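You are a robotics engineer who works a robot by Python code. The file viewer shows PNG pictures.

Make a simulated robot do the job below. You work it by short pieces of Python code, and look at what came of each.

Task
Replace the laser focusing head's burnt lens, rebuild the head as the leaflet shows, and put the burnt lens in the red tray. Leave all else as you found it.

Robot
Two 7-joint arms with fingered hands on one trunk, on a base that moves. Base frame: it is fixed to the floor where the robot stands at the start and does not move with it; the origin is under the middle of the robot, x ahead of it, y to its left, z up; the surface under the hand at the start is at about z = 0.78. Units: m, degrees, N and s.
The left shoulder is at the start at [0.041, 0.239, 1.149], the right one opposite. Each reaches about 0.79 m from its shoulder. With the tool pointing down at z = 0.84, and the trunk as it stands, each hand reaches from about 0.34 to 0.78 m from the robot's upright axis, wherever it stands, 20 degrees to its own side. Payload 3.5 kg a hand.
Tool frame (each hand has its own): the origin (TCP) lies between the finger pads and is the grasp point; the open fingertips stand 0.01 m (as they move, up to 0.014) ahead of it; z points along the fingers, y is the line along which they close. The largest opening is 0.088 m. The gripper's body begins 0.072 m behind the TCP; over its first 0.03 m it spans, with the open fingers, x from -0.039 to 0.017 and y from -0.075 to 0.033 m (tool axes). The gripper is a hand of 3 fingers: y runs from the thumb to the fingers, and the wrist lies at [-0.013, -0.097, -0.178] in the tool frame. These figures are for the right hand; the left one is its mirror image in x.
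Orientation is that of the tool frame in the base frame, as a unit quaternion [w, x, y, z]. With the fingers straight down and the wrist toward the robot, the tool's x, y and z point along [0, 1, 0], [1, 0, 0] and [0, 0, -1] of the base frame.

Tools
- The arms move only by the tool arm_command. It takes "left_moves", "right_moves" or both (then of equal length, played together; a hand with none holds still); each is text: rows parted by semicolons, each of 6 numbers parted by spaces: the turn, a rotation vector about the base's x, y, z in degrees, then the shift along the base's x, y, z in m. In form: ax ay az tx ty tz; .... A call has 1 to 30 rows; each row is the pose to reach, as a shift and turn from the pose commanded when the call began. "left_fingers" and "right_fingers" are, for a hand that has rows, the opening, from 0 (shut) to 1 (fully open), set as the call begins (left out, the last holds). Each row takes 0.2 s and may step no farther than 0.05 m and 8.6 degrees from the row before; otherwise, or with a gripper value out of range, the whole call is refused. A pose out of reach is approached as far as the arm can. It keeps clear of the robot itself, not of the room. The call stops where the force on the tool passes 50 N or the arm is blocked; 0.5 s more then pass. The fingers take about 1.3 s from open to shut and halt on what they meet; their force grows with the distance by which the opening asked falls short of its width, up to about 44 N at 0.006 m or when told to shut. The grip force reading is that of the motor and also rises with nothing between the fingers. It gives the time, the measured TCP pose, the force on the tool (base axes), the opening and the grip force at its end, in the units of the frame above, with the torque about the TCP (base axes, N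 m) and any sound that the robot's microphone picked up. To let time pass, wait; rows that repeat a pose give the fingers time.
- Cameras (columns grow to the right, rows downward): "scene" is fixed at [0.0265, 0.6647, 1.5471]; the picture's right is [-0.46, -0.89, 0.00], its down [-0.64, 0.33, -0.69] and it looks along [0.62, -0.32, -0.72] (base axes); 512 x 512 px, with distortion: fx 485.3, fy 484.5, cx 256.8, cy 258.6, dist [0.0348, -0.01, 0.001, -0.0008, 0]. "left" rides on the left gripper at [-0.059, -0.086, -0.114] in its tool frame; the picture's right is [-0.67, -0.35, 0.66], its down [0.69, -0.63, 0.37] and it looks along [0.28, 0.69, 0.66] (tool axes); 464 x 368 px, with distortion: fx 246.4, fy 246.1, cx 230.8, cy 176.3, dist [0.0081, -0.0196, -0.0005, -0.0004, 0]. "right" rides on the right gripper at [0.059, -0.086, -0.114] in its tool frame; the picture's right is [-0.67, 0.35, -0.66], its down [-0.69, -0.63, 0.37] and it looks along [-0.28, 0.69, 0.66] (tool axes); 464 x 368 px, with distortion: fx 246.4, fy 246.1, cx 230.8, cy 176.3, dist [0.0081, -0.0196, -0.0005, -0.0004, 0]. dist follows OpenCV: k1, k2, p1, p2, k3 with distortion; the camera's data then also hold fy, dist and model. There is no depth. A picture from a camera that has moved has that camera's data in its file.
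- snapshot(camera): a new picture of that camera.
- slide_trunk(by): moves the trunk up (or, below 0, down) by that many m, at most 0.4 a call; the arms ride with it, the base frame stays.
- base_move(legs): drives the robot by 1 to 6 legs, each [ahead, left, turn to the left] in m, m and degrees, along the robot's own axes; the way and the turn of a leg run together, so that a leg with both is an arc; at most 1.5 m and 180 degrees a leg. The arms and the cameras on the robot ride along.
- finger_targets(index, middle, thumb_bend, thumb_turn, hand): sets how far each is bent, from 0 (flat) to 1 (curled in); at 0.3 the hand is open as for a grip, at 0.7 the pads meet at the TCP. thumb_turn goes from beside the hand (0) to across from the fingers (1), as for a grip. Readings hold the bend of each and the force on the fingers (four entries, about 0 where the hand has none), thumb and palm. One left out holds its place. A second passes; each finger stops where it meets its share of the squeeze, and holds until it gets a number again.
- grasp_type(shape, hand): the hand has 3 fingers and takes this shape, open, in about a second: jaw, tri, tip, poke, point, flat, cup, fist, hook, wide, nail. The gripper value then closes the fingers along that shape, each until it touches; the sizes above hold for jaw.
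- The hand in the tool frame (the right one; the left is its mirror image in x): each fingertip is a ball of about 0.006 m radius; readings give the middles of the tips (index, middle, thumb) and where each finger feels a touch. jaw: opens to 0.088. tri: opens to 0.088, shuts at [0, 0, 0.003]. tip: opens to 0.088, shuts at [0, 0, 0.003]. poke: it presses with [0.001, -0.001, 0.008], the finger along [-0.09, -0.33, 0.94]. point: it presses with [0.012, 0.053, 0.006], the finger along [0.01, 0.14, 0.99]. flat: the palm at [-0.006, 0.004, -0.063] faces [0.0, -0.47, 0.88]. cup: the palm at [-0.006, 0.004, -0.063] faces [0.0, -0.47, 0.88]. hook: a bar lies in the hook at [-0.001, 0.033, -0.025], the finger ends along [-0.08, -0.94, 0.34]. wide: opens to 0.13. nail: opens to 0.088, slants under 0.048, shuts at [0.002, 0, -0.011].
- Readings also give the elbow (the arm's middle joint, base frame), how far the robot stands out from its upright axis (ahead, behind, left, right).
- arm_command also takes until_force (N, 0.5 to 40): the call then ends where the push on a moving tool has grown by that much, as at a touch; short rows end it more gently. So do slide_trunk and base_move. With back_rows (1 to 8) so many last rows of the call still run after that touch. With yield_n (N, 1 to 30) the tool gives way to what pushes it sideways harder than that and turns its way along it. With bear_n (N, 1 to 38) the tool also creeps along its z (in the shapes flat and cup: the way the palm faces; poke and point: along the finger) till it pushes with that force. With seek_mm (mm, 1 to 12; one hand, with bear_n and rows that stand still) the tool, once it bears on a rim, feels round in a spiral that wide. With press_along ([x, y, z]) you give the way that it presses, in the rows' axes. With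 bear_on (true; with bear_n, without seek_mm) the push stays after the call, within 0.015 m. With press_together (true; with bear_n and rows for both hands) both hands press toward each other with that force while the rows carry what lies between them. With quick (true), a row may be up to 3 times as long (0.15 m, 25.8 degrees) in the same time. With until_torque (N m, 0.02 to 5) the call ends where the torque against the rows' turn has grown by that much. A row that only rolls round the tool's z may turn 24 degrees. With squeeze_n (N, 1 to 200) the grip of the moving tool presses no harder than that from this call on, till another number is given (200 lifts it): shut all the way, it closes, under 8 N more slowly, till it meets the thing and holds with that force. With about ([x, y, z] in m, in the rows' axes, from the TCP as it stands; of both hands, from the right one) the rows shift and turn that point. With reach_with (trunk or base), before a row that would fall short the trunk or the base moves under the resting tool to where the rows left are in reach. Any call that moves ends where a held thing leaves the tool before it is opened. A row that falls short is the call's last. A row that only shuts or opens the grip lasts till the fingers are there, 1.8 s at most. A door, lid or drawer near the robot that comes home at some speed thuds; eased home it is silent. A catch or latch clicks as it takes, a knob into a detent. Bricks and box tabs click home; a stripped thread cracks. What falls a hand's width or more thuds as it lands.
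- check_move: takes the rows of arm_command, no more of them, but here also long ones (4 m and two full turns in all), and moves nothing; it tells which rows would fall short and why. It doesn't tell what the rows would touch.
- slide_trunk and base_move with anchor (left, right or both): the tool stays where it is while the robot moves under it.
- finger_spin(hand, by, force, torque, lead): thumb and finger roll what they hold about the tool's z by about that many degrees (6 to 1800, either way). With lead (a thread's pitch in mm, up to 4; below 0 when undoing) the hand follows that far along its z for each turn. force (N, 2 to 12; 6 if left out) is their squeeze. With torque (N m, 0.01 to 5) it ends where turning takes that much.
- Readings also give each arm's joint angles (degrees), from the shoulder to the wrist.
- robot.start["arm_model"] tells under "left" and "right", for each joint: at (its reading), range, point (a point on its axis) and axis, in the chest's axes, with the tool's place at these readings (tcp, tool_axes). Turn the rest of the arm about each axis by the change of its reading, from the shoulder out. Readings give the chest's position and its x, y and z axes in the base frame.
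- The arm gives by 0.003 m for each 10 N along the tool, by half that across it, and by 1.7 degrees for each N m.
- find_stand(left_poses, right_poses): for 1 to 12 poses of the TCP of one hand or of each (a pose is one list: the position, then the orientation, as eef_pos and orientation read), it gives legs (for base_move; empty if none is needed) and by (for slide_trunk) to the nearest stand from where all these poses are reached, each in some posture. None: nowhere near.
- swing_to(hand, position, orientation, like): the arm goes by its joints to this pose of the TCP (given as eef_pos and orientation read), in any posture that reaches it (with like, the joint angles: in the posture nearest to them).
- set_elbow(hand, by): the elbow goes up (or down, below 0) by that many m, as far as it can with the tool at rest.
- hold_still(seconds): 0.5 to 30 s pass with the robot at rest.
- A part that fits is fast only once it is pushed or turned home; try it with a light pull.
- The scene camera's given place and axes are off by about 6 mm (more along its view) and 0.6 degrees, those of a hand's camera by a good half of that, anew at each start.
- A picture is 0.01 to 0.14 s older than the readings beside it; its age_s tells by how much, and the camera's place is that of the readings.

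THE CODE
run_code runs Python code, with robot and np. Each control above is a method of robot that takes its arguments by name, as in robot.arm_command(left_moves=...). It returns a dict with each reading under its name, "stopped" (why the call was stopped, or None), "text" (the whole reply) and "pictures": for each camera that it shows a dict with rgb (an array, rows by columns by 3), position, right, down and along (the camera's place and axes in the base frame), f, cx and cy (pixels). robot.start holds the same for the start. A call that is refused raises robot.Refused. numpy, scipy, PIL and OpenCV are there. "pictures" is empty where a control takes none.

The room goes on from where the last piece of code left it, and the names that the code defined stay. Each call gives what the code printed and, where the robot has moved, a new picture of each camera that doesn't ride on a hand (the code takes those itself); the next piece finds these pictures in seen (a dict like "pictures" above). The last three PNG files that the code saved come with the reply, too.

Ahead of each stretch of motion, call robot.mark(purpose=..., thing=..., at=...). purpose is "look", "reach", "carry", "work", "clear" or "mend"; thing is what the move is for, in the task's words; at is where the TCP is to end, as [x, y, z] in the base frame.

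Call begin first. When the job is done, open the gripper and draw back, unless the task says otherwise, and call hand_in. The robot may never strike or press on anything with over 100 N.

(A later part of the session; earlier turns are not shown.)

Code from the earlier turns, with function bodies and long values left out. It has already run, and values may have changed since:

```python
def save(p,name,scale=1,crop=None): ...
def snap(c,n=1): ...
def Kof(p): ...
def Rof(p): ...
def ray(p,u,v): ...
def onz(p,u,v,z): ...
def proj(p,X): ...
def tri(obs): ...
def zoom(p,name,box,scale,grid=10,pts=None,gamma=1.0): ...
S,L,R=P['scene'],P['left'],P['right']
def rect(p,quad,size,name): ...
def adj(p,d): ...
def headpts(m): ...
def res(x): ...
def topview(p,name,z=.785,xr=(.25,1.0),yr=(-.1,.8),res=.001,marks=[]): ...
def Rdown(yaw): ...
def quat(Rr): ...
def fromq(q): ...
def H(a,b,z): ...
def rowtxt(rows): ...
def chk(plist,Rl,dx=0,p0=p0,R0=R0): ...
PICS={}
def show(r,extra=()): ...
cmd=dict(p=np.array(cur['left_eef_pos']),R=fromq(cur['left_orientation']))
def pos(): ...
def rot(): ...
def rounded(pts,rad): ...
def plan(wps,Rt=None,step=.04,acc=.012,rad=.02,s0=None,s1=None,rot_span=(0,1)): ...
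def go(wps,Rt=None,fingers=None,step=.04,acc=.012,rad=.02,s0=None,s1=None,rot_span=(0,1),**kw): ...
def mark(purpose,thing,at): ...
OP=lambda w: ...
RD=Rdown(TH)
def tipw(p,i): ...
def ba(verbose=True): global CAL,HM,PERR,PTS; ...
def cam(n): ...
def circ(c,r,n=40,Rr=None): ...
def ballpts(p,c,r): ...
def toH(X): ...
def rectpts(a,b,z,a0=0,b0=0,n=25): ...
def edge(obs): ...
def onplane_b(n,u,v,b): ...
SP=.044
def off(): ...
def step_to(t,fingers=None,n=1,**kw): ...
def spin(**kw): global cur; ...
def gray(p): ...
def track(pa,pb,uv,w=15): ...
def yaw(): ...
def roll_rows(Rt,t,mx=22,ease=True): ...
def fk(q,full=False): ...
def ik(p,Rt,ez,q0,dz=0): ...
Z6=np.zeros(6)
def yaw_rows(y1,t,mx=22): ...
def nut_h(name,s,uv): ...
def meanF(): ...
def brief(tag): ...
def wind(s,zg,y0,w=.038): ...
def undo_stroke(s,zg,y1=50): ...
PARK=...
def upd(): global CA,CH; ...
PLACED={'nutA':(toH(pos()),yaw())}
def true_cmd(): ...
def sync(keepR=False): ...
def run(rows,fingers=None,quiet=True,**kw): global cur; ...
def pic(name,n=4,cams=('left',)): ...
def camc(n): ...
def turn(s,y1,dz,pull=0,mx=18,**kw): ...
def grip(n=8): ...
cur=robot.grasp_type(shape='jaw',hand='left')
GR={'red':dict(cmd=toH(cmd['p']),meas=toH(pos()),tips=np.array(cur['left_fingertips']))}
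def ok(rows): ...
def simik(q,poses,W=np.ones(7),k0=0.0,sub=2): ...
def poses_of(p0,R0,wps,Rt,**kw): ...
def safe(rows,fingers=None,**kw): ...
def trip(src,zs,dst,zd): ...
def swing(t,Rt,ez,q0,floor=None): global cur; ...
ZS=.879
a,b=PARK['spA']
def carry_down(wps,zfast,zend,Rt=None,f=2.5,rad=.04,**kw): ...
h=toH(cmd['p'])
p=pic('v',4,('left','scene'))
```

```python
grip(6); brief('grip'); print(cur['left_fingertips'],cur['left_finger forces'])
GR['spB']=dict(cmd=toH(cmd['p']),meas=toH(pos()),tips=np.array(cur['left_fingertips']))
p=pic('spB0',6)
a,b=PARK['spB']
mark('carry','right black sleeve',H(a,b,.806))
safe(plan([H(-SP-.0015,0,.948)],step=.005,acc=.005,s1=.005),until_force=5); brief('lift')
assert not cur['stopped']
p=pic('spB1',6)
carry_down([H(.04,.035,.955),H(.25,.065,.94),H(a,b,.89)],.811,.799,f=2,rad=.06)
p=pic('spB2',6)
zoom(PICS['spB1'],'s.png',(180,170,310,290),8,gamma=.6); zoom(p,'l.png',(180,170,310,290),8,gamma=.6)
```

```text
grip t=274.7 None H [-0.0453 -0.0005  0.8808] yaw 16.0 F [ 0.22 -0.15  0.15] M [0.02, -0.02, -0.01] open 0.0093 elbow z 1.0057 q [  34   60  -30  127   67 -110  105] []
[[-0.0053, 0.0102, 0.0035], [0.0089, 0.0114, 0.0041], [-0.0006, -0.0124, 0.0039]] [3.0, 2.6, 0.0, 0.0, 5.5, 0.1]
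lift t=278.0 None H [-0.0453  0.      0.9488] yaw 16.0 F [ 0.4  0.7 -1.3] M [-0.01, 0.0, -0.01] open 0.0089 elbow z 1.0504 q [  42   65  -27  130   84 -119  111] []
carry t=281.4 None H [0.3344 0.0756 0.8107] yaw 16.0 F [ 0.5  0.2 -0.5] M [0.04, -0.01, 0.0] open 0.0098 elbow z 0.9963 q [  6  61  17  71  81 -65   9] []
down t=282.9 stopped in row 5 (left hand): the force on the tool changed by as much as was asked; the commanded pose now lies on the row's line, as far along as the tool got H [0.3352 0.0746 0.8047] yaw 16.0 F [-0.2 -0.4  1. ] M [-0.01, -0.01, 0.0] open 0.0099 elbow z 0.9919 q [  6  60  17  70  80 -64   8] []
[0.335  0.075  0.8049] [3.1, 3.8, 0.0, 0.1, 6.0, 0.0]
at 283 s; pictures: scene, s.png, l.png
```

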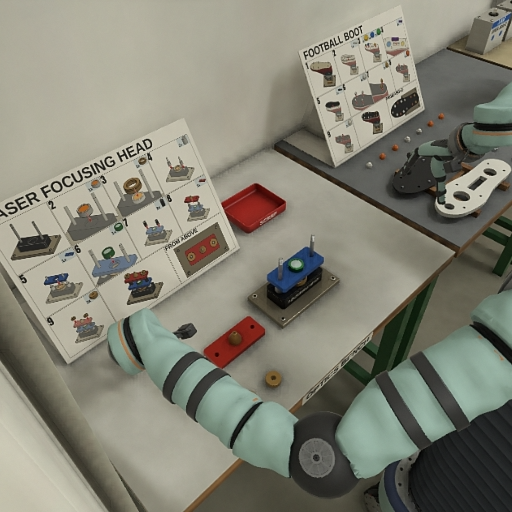

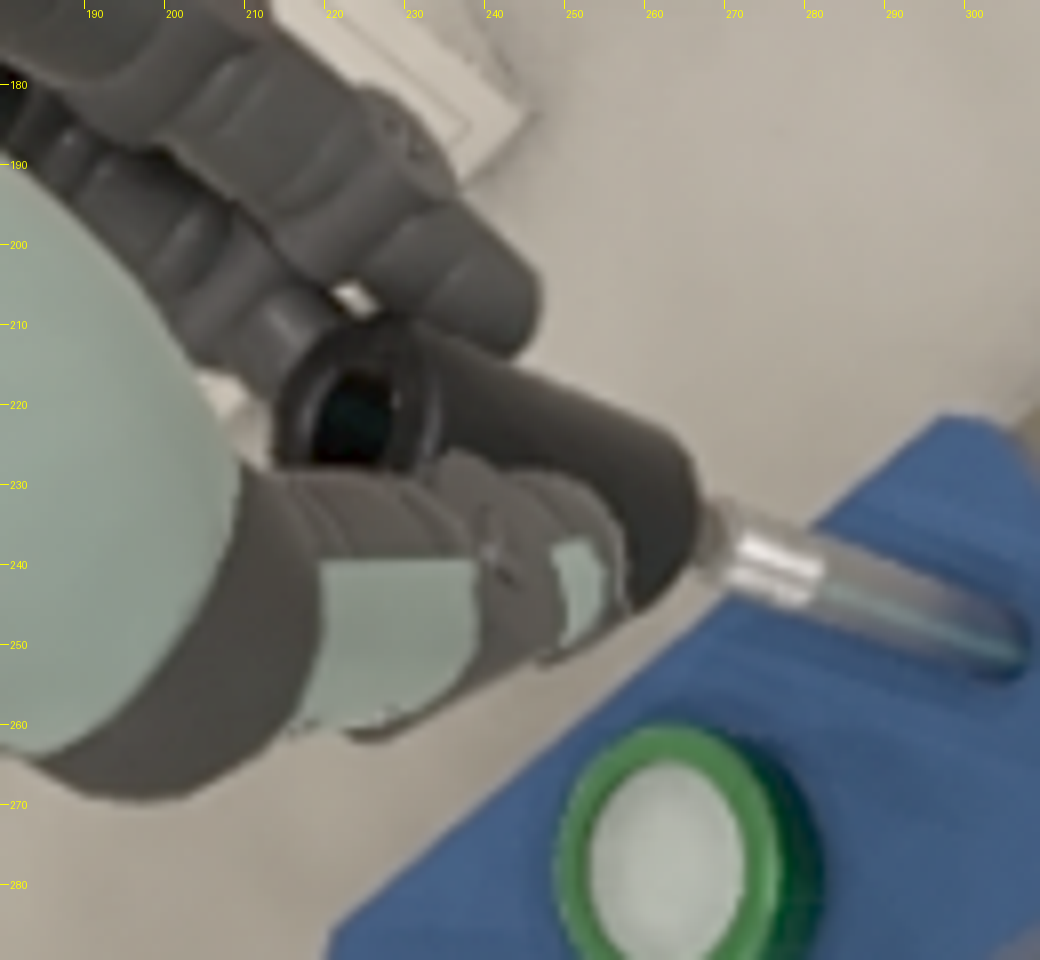

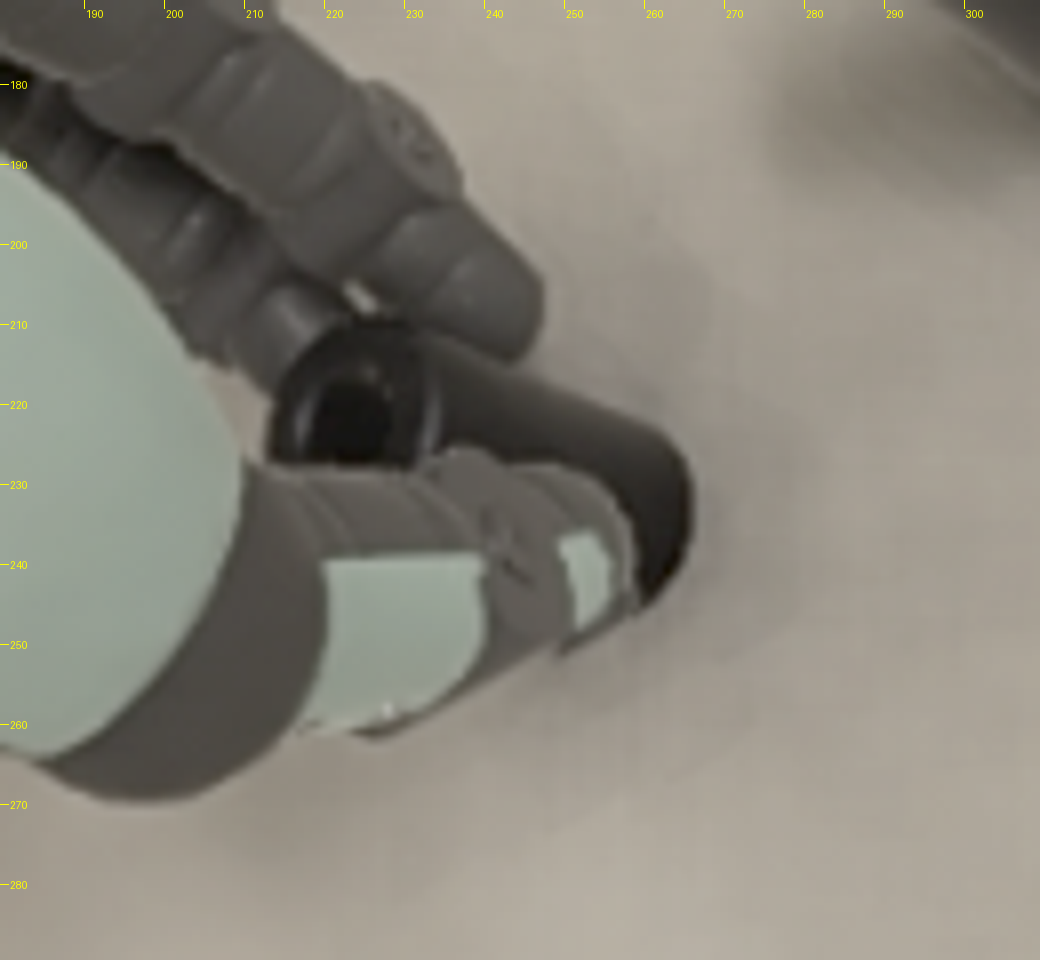

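```python
PLACED['spB']=(toH(cmd['p']),16); h=toH(cmd['p'])
mark('clear','right black sleeve',H(h[0],h[1],.86))
run([Z6],fingers=OP(.036))
mark('reach','blue plate',H(0,0,.8525))
safe(plan([H(h[0],h[1],.835)],RD,step=.02,s1=.012)); 
safe(plan([H(h[0],h[1],.88),H(.16,.04,.955),H(0,0,.955),H(0,0,.8525)],RD,rad=[.03,.06,.03],s1=.003,acc=.01,s0=.015),fingers=OP(.068)); brief('at plate')
p=pic('w',4,('left','scene'))
M=np.vstack([rectpts(.058,.025,.854),rectpts(.058,.025,.844)[::2]])
zoom(p,'s.png',(150,90,400,330),4,gamma=.7,pts=np.vstack([proj(cam('w'),M)]+[ballpts(cam('w'),tipw(p,i),.006) for i in (0,1,2)]))
```

```text
at plate t=289.1 None H [-0.0005  0.0002  0.8531] yaw 16.0 F [ 0.7 -0.6  0.1] M [-0.02, -0.01, 0.04] open 0.0685 elbow z 1.0096 q [ 24  65 -25 126  61 -98  96] []
at 289 s; pictures: scene, s.png
```

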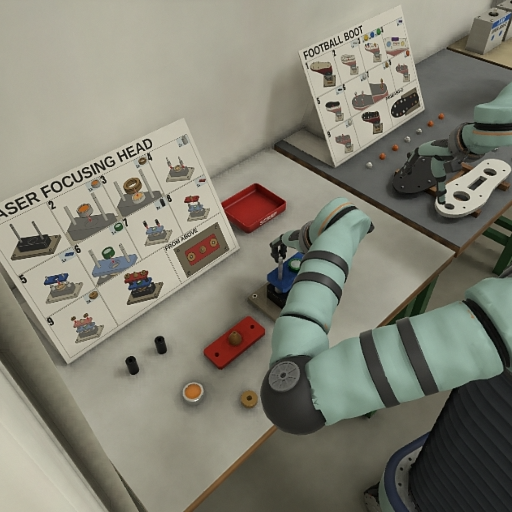

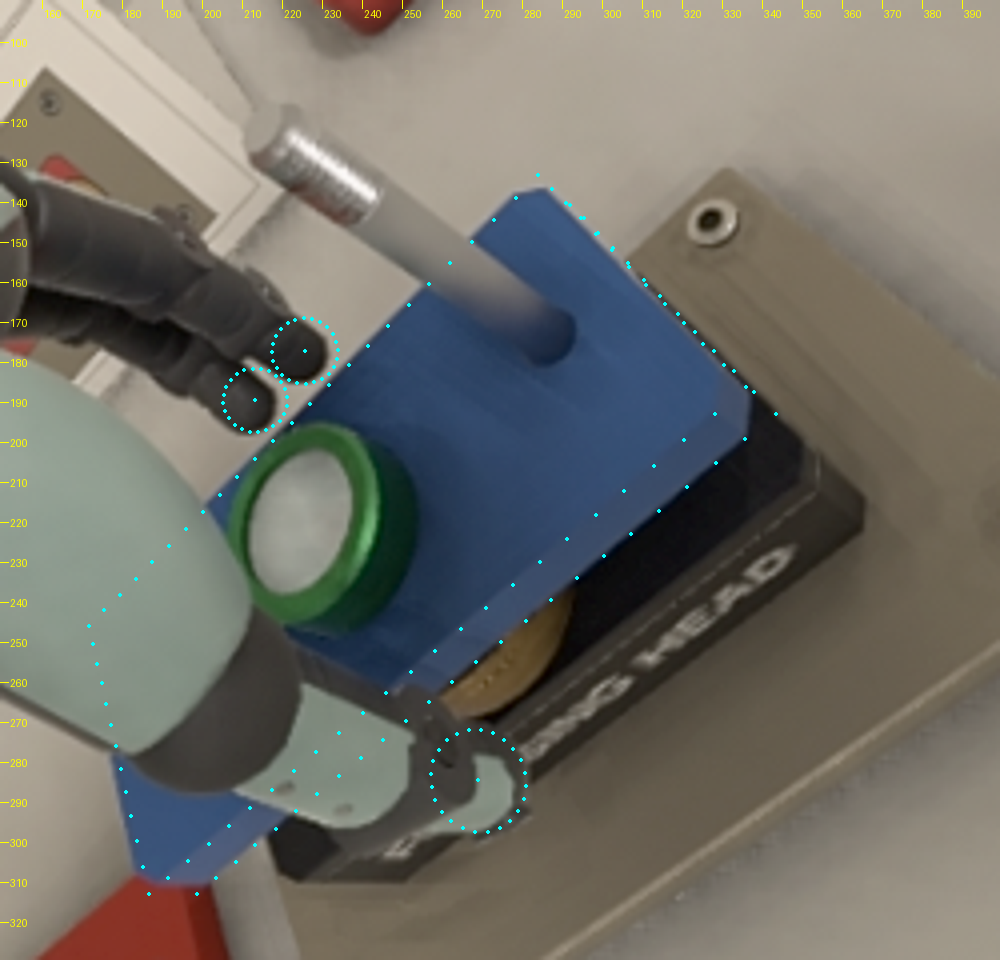

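```python
grip(12); brief('grip'); print(cur['left_fingertips'],cur['left_finger forces'])
GR['blue']=dict(cmd=toH(cmd['p']),meas=toH(pos()),tips=np.array(cur['left_fingertips']))
p=pic('blue0',6)
a,b=PARK['blue']
mark('carry','blue plate',H(a,b,.79))
safe(plan([H(0,0,.93)],step=.005,acc=.003,s1=.005),until_force=8); brief('lift'); print(cur['left_fingertips'],cur['left_finger forces'])
p=pic('blue1',6)
zoom(PICS['blue0'],'s.png',(150,90,400,330),4,gamma=.7); zoom(p,'l.png',(150,90,400,330),4,gamma=.7)
```

```text
grip t=290.8 None H [-0.0002  0.0005  0.8516] yaw 16.0 F [0.34 0.13 0.08] M [-0.05, -0.03, -0.01] open 0.0445 elbow z 1.0096 q [ 24  65 -25 126  61 -98  96] []
[[-0.0041, 0.0271, 0.0034], [0.0093, 0.028, 0.0027], [0.0004, -0.0313, 0.0027]] [8.1, 4.2, 0.1, 0.0, 11.4, 0.1]
lift t=294.5 None H [-0.0003  0.001   0.9299] yaw 16.0 F [ 0.2 -0.3 -1.4] M [0.01, -0.01, -0.02] open 0.0426 elbow z 1.0562 q [  32   72  -20  130   78 -107  102] []
[[-0.0049, 0.0257, 0.003], [0.0087, 0.027, 0.0044], [0.0006, -0.0302, 0.0022]] [7.0, 3.9, 0.0, 0.0, 11.0, 0.1]
at 295 s; pictures: scene, s.png, l.png
```

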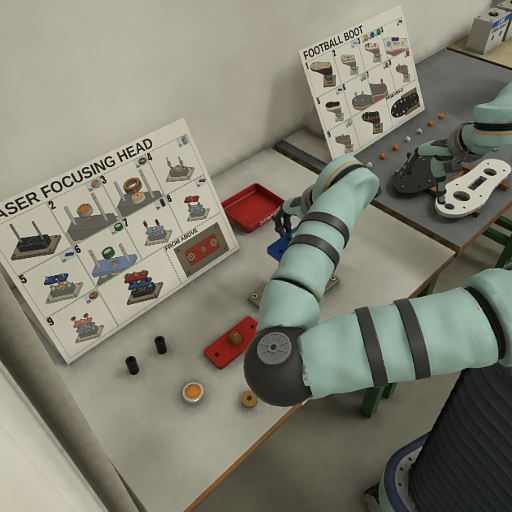

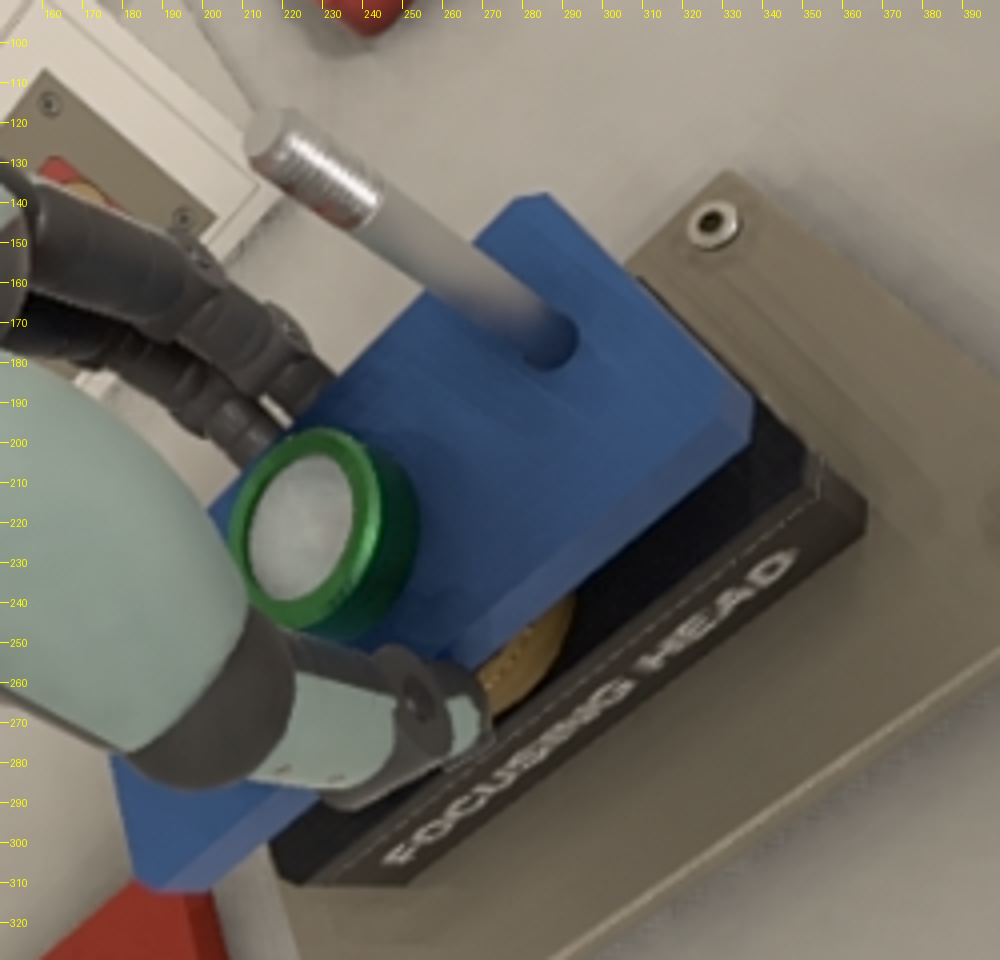

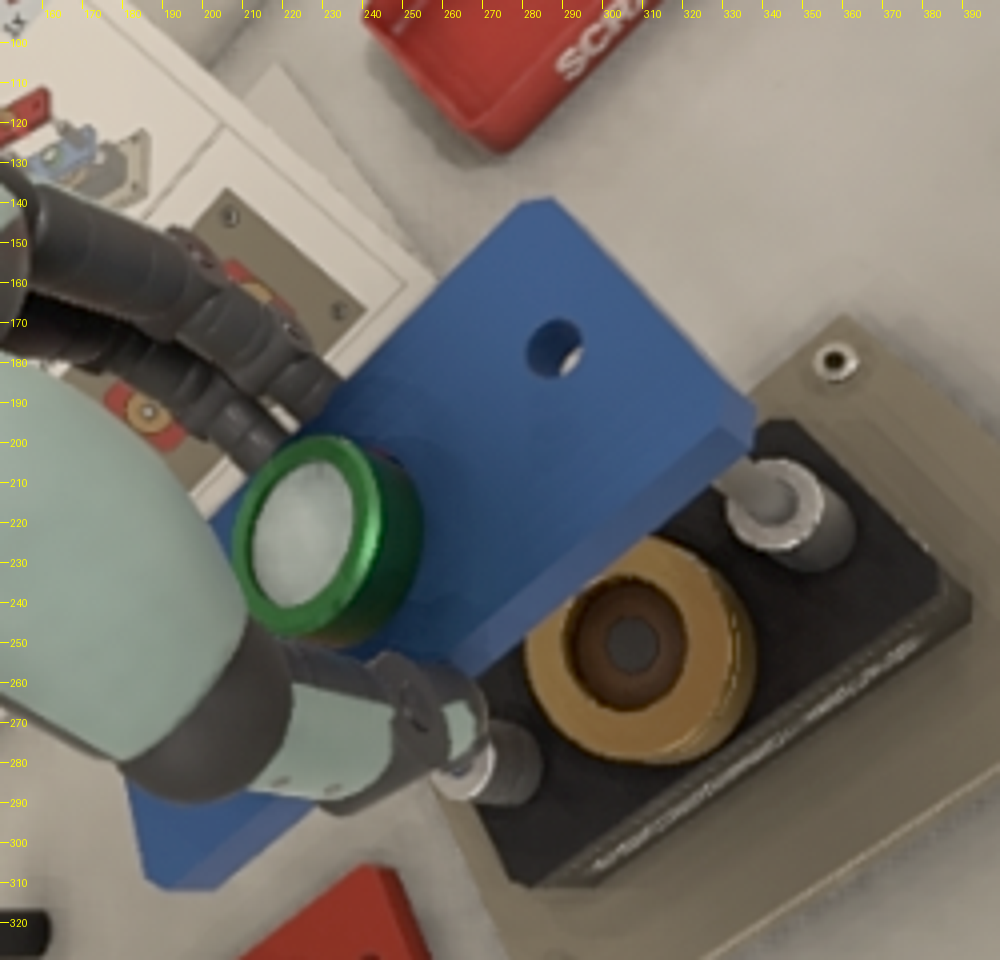

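```python
carry_down([H(0,0,.945),H(.13,.065,.935),H(a,b,.86)],.796,.783,f=2.5,rad=[.012,.04,.04],step=.03,acc=.008)
p=pic('blue2',6); zoom(p,'l.png',(150,90,400,330),4,gamma=.7)
M=np.vstack([circ(H(0,0,z),r,40) for z,r in ((.836,.023),(.836,.012),(.822,.023))]+[circ(H(s*SP,0,.844),.009,20) for s in (1,-1)])
zoom(PICS['blue1'],'s.png',(250,190,380,320),8,gamma=.7,pts=proj(camc('blue1'),M))
```

```text
carry t=297.7 None H [0.1688 0.0795 0.7965] yaw 16.0 F [ 0.4 -0.8 -1.3] M [0.0, -0.04, 0.04] open 0.0426 elbow z 0.9995 q [ 10  63  -5  95  62 -65  50] []
down t=299.1 stopped in row 5 (left hand): the force on the tool changed by as much as was asked; the commanded pose now lies on the row's line, as far along as the tool got H [0.1698 0.0798 0.7895] yaw 16.0 F [-0.3 -0.4 -1.5] M [0.0, -0.01, -0.02] open 0.0426 elbow z 0.9975 q [ 10  63  -6  94  61 -64  49] []
[0.17   0.0798 0.7899] [7.5, 4.4, 0.0, 0.0, 11.8, 0.1]
at 299 s; pictures: scene, l.png, s.png
```

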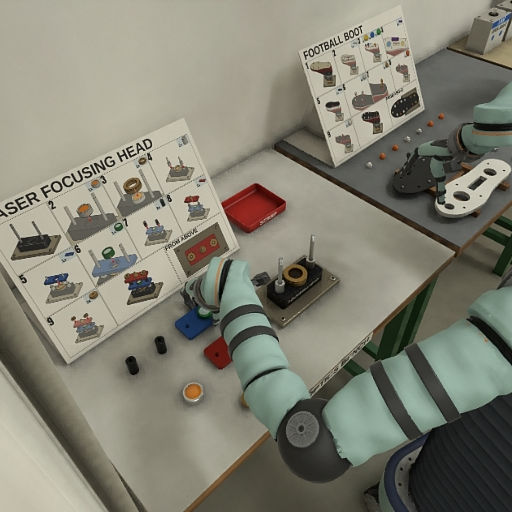

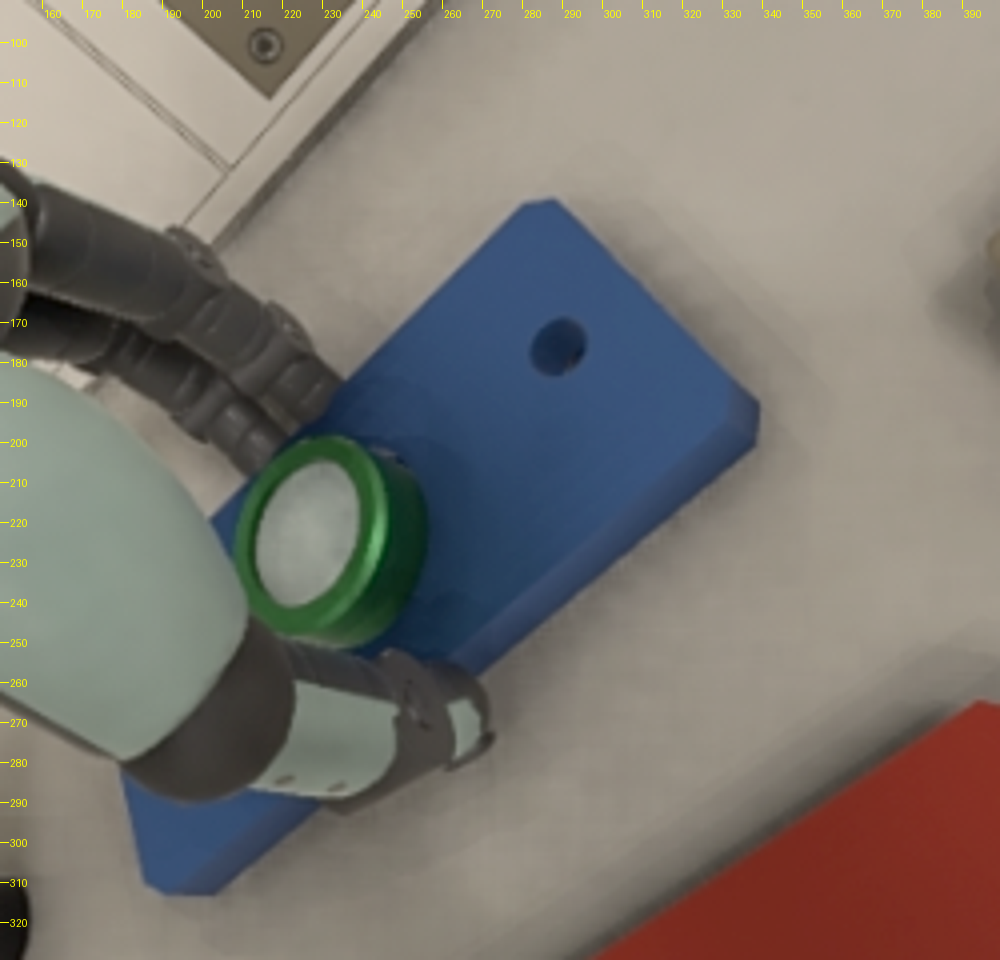

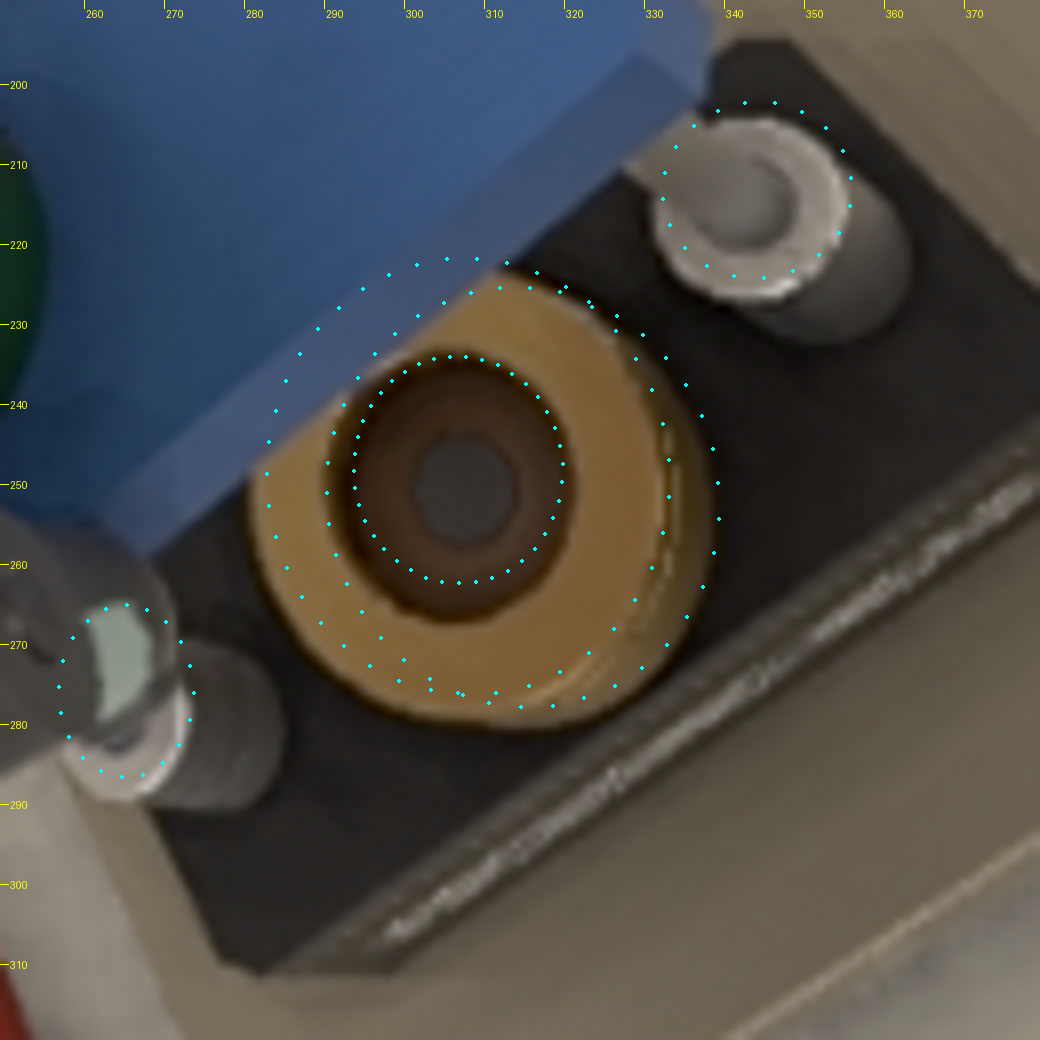

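```python
PLACED['blue']=(toH(cmd['p']),16); h=toH(cmd['p'])
mark('clear','blue plate',H(h[0],h[1],.86))
run([Z6],fingers=OP(.064))
mark('reach','brass ring',H(-.0015,0,.8325))
safe(plan([H(h[0],h[1],.87),H(.11,.04,.95),H(-.0015,0,.95),H(-.0015,0,.856)],RD,rad=[.04,.04,.03],s1=.005,acc=.01)); brief('over ring')
p=pic('x',6,('left','scene'))
M=np.vstack([circ(H(0,0,z),r,40) for z,r in ((.836,.023),(.836,.014),(.822,.023))]+[circ(H(s*SP,0,.844),.009,20) for s in (1,-1)]+[circ(H(-SP,0,.912),.0035,12)])
zoom(p,'s.png',(190,100,390,320),5,gamma=.7,pts=proj(cam('x'),M))
zoom(PICS['x_scene'],'l.png',(240,190,380,330),7,gamma=.7)
```

```text
over ring t=303.6 None H [-0.0009  0.0011  0.8579] yaw 16.0 F [-0.4 -0.6  0. ] M [0.01, -0.05, 0.02] open 0.0629 elbow z 1.0146 q [ 25  66 -25 126  62 -98  97] []
at 304 s; pictures: scene, s.png, l.png
```

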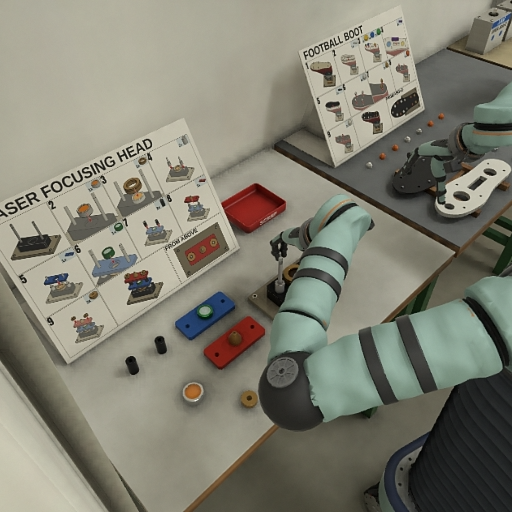

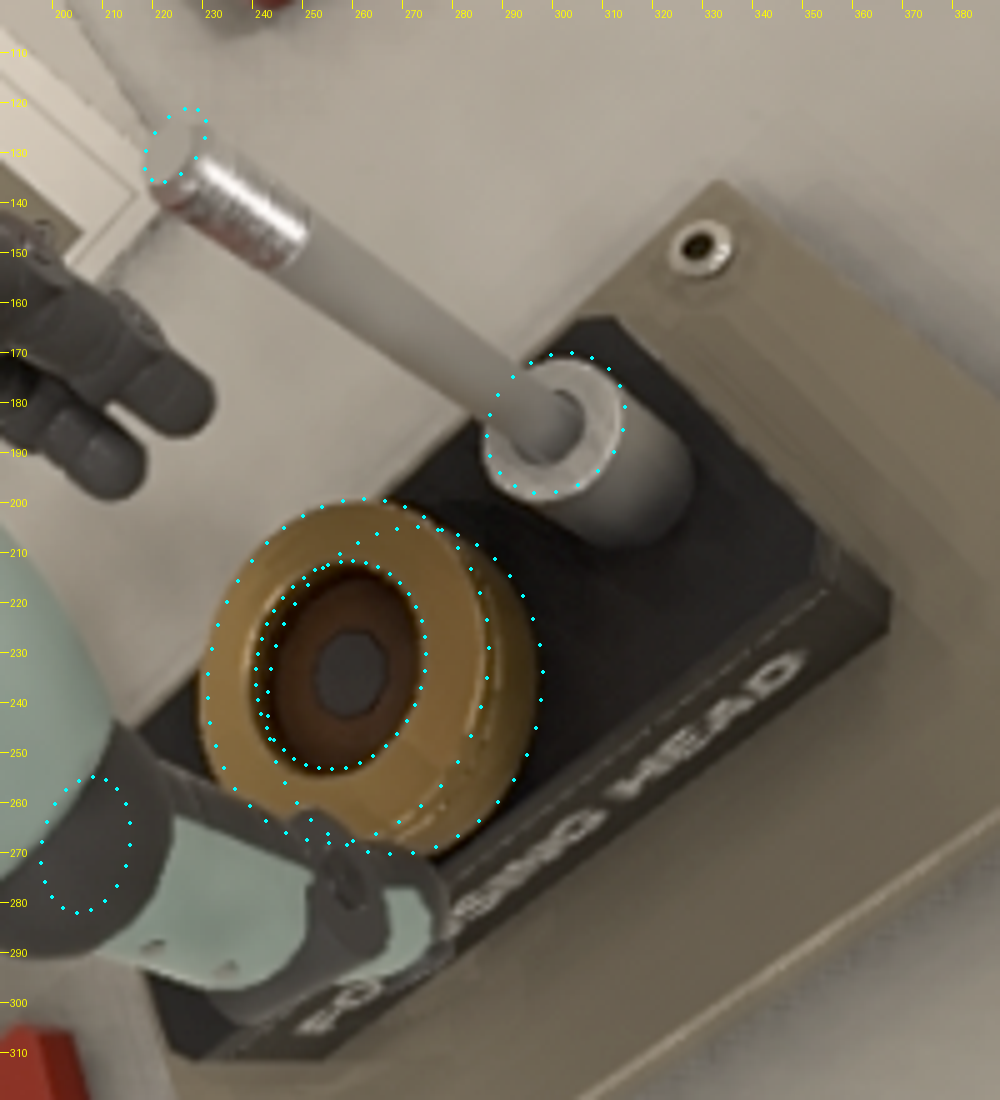

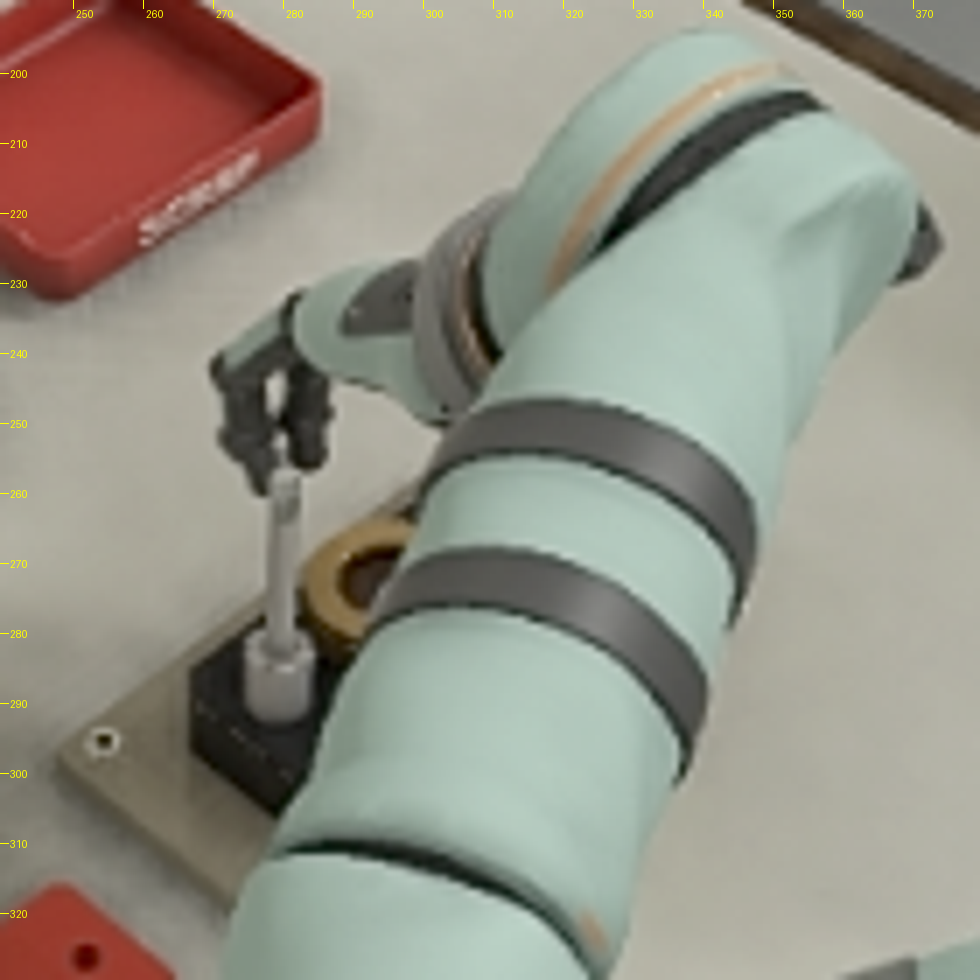

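```python
safe(plan([H(-.0015,0,.8315)],RD,step=.005,acc=.005,s1=.003),until_force=3); brief('down')
assert not cur['stopped']
grip(10); brief('grip'); print(cur['left_fingertips'],cur['left_finger forces'])
GR['ring']=dict(cmd=toH(cmd['p']),meas=toH(pos()),tips=np.array(cur['left_fingertips']))
p=pic('ring0',6)
a,b=PARK['ring']
mark('carry','brass ring',H(a,b,.791))
safe(plan([H(-.0015,0,.858)],step=.005,acc=.003,s1=.005),until_force=7); brief('lift'); print(cur['left_fingertips'],cur['left_finger forces'])
p=pic('ring1',6)
zoom(PICS['ring0'],'s.png',(180,140,350,310),6,gamma=.7); zoom(p,'l.png',(180,140,350,310),6,gamma=.7)
```

```text
down t=305.2 None H [-0.0018 -0.0015  0.8323] yaw 16.0 F [-0.5 -0.5  0.3] M [-0.01, 0.02, 0.03] open 0.0629 elbow z 1.003 q [ 23  64 -27 124  57 -95  95] []
grip t=306.9 None H [-0.0018 -0.0014  0.8323] yaw 16.0 F [-0.01 -0.23  0.1 ] M [-0.02, -0.02, 0.03] open 0.0395 elbow z 1.003 q [ 23  64 -27 124  57 -95  95] []
[[-0.0045, 0.025, 0.0032], [0.0083, 0.0259, 0.0031], [-0.0002, -0.0264, 0.0025]] [5.9, 3.3, 0.0, 0.0, 8.9, 0.1]
lift t=308.5 None H [-0.0028  0.      0.8585] yaw 16.0 F [ 0.8  0.1 -1.1] M [0.01, 0.0, 0.03] open 0.0387 elbow z 1.0147 q [ 25  66 -25 126  63 -99  97] []
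[[-0.0045, 0.025, 0.0032], [0.0083, 0.0259, 0.0031], [0.0001, -0.0272, 0.002]] [6.0, 3.6, 0.0, 0.0, 9.3, 0.0]
at 309 s; pictures: scene, s.png, l.png
```

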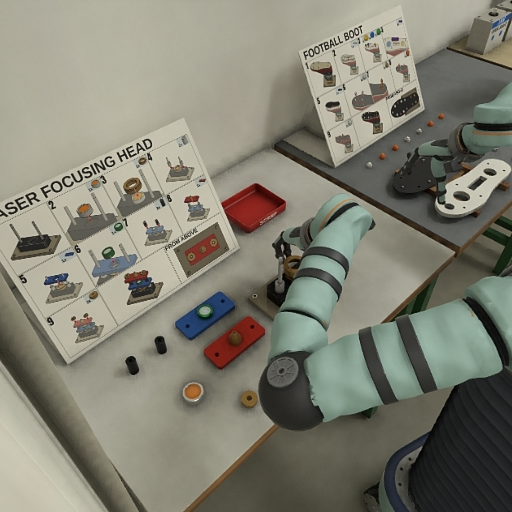

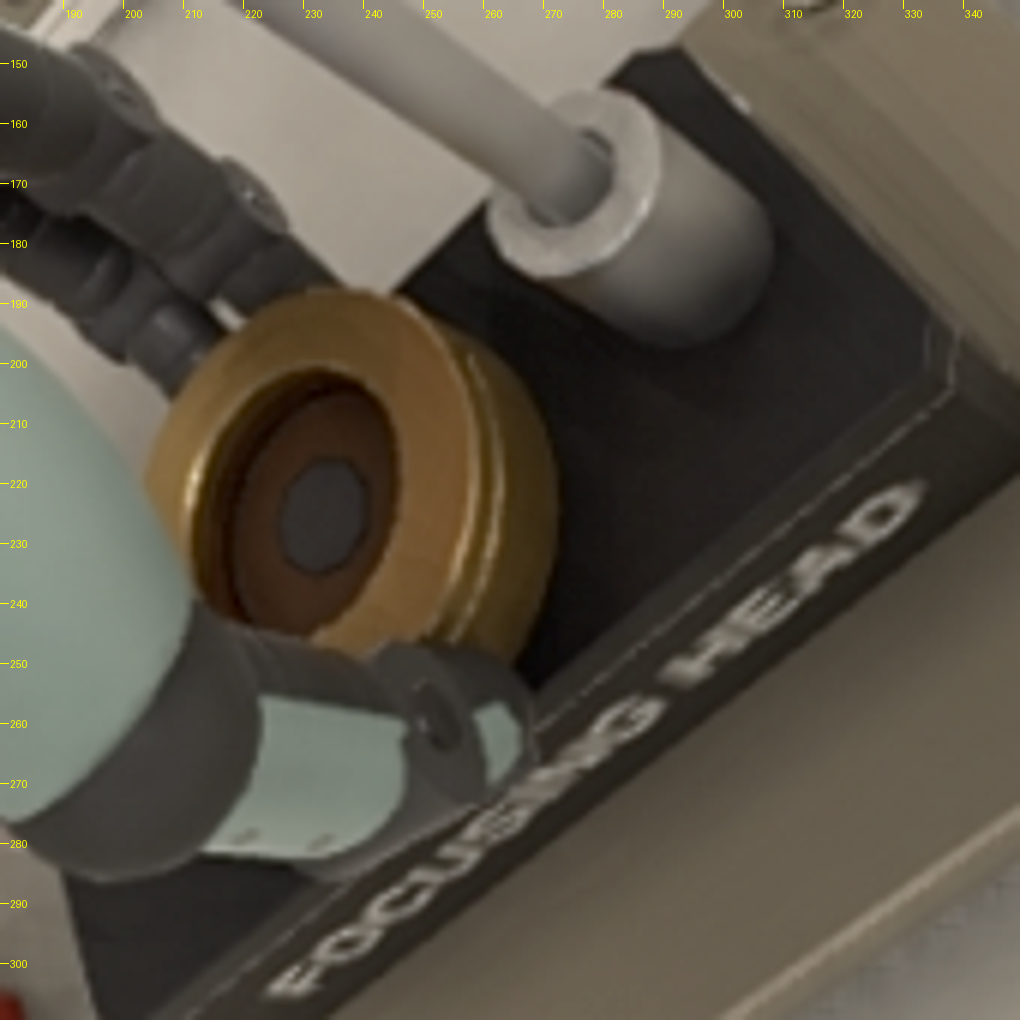

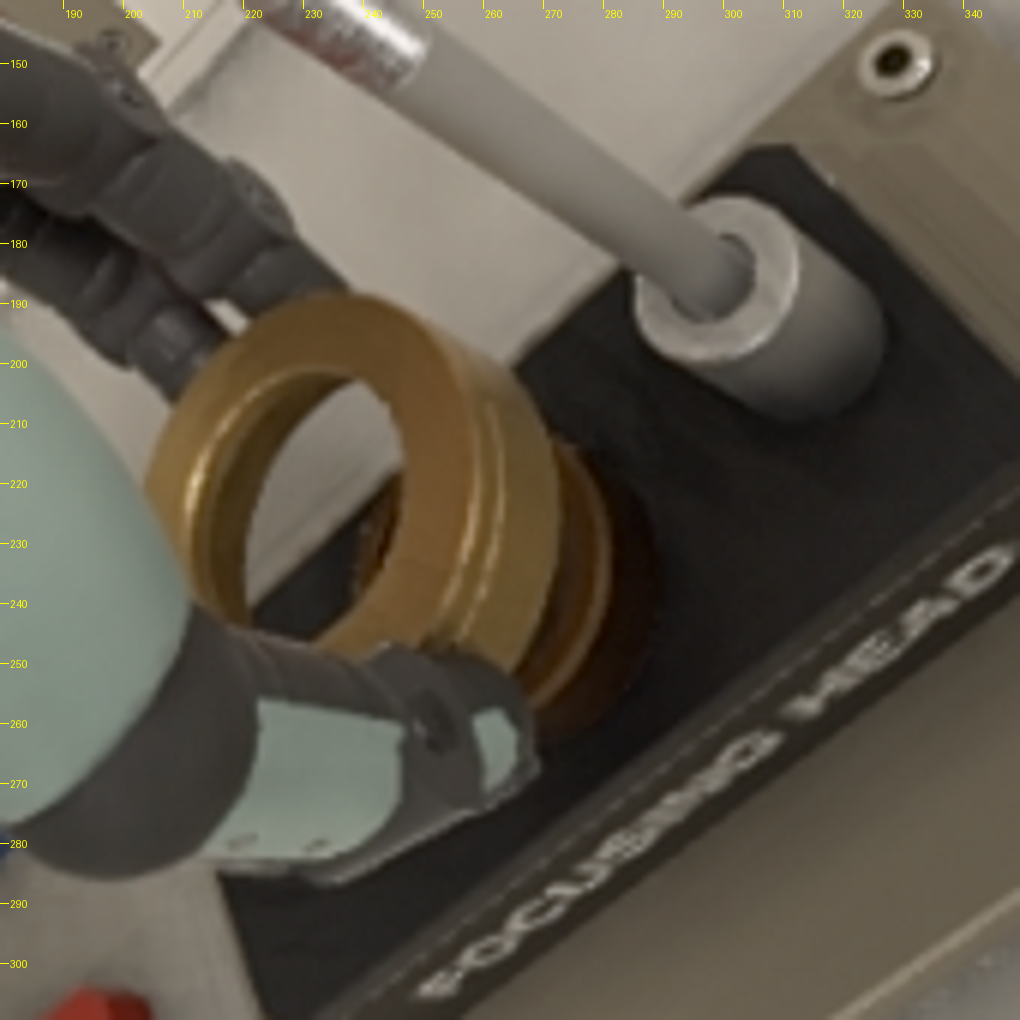

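```python
upd()
wps=[H(-.0015,0,.945),H(.085,-.03,.94),H(a,b,.85),H(a,b,.797)]
Q=simik(cur['left_joint angles'],poses_of(cmd['p'],RD,wps,None,rad=[.03,.04,.03])); print(Q.min(0).round(0),Q.max(0).round(0))
assert Q[:,3].max()<142
carry_down(wps[:-1],.797,.784,f=2.5,rad=[.03,.04,.03],acc=.01)
p=pic('ring2',6,('left','scene')); zoom(p,'l.png',(180,140,350,310),6,gamma=.7); zoom(PICS['ring2_scene'],'s.png',(240,215,350,335),9,gamma=.6)
```

```text
[ -25.   60.  -25.  126.   46. -106.   71.] [ 31.  84.  16. 138.  81. -72. 101.]
carry t=311.2 None H [ 0.1246 -0.1022  0.7962] yaw 16.0 F [-0.4 -0.7 -0.8] M [0.04, 0.06, -0.01] open 0.0386 elbow z 1.0105 q [-24  60   5 133  46 -72  72] []
down t=312.6 stopped in row 4 (left hand): the force on the tool changed by as much as was asked; the commanded pose now lies on the row's line, as far along as the tool got H [ 0.1243 -0.0991  0.7903] yaw 16.0 F [0.1 0.7 1.1] M [0.04, 0.0, -0.02] open 0.0387 elbow z 1.0061 q [-23  59   4 132  44 -71  71] []
[ 0.125  -0.0997  0.7899] [6.0, 3.4, 0.0, 0.0, 8.8, 0.0]
at 313 s; pictures: scene, l.png, s.png
```

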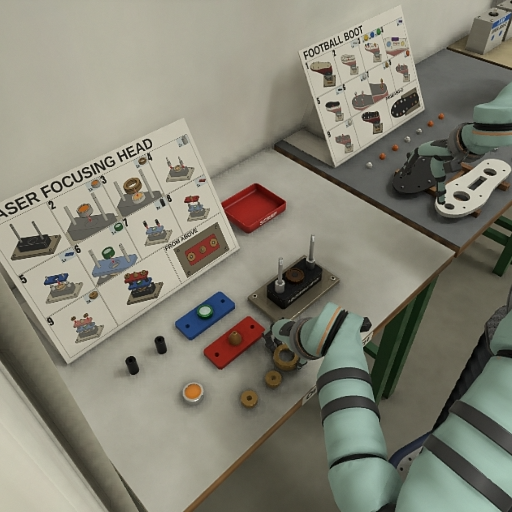

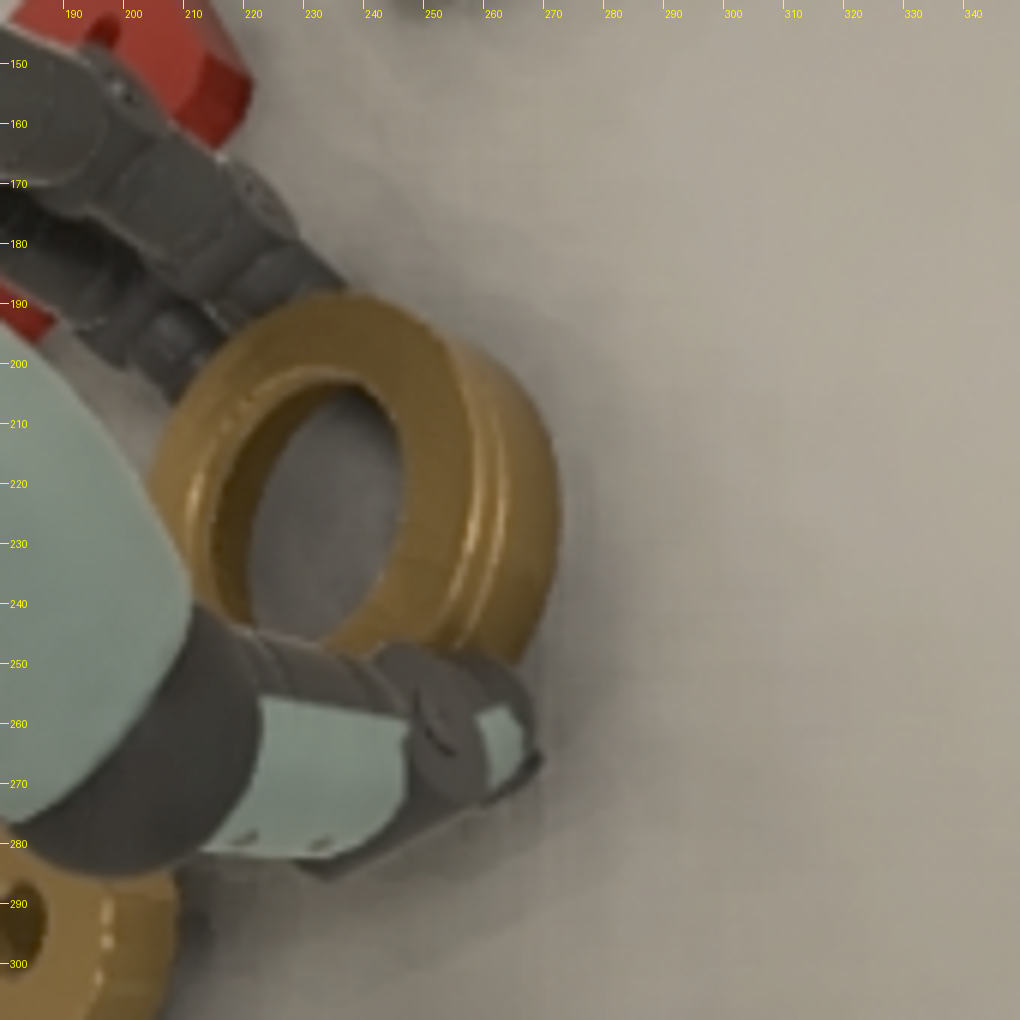

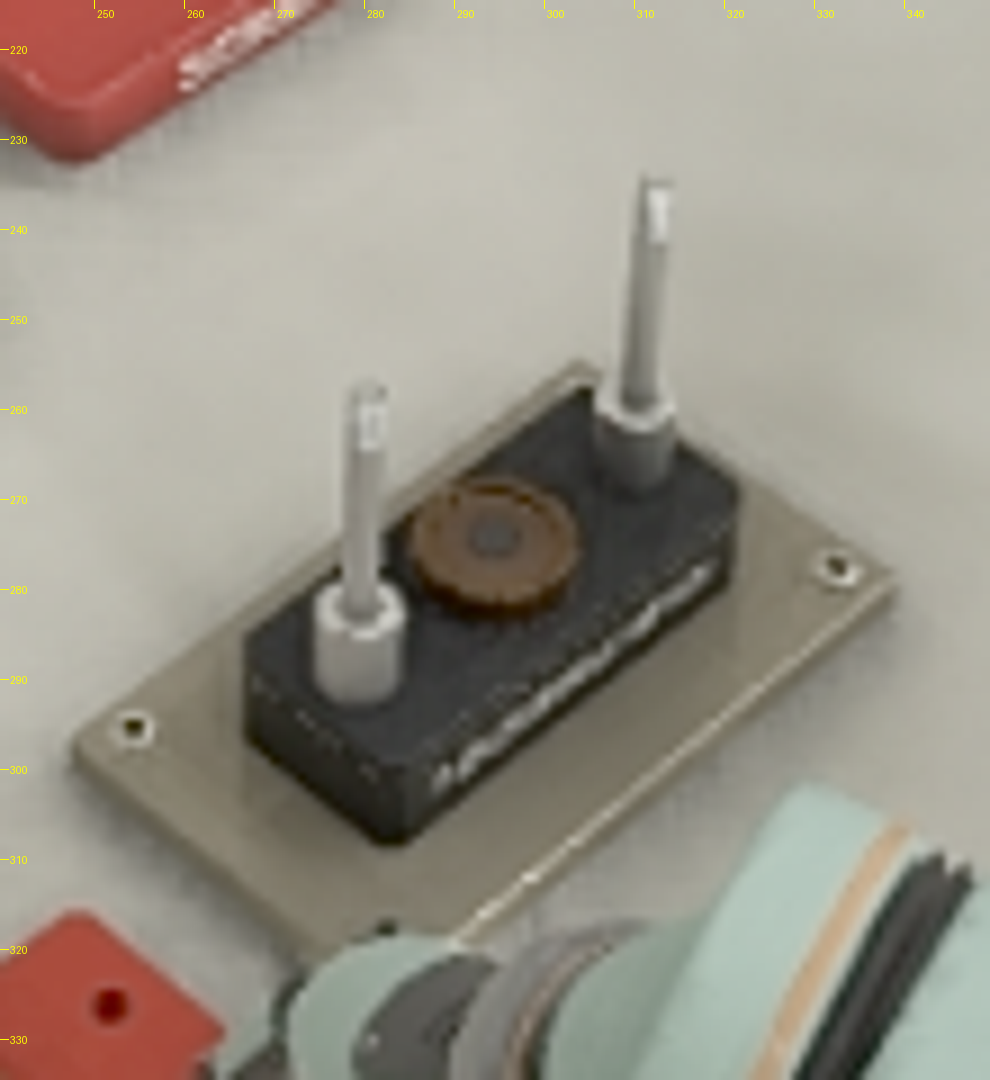

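```python
PLACED['ring']=(toH(cmd['p']),16); h=toH(cmd['p'])
mark('clear','brass ring',H(h[0],h[1],.85))
run([Z6],fingers=OP(.056))
mark('reach','burnt lens',H(-.0015,0,.8315))
safe(plan([H(h[0],h[1],.85),H(.085,-.03,.945),H(-.0015,0,.95),H(-.0015,0,.85)],RD,rad=[.03,.04,.03],s1=.005,acc=.01)); brief('over lens')
p=pic('y',6,('left',))
M=np.vstack([circ(H(0,0,z),r,40) for z,r in ((.833,.018),(.822,.018))]+[circ(H(s*SP,0,.844),.009,20) for s in (1,-1)])
zoom(p,'s.png',(200,150,340,290),7,gamma=.55,pts=proj(cam('y'),M))
zoom(PICS['c'],'l.png',(260,10,380,120),8,gamma=.7); zoom(S,'r.png',(210,175,300,240),11,gamma=.7)
```

```text
over lens t=316.7 None H [-0.0028 -0.0002  0.8511] yaw 16.0 F [-0.6  0.1  0. ] M [0.0, -0.02, 0.01] open 0.0554 elbow z 1.0211 q [ 25  67 -28 126  61 -96  98] []
at 317 s; pictures: scene, s.png, l.png, r.png
```

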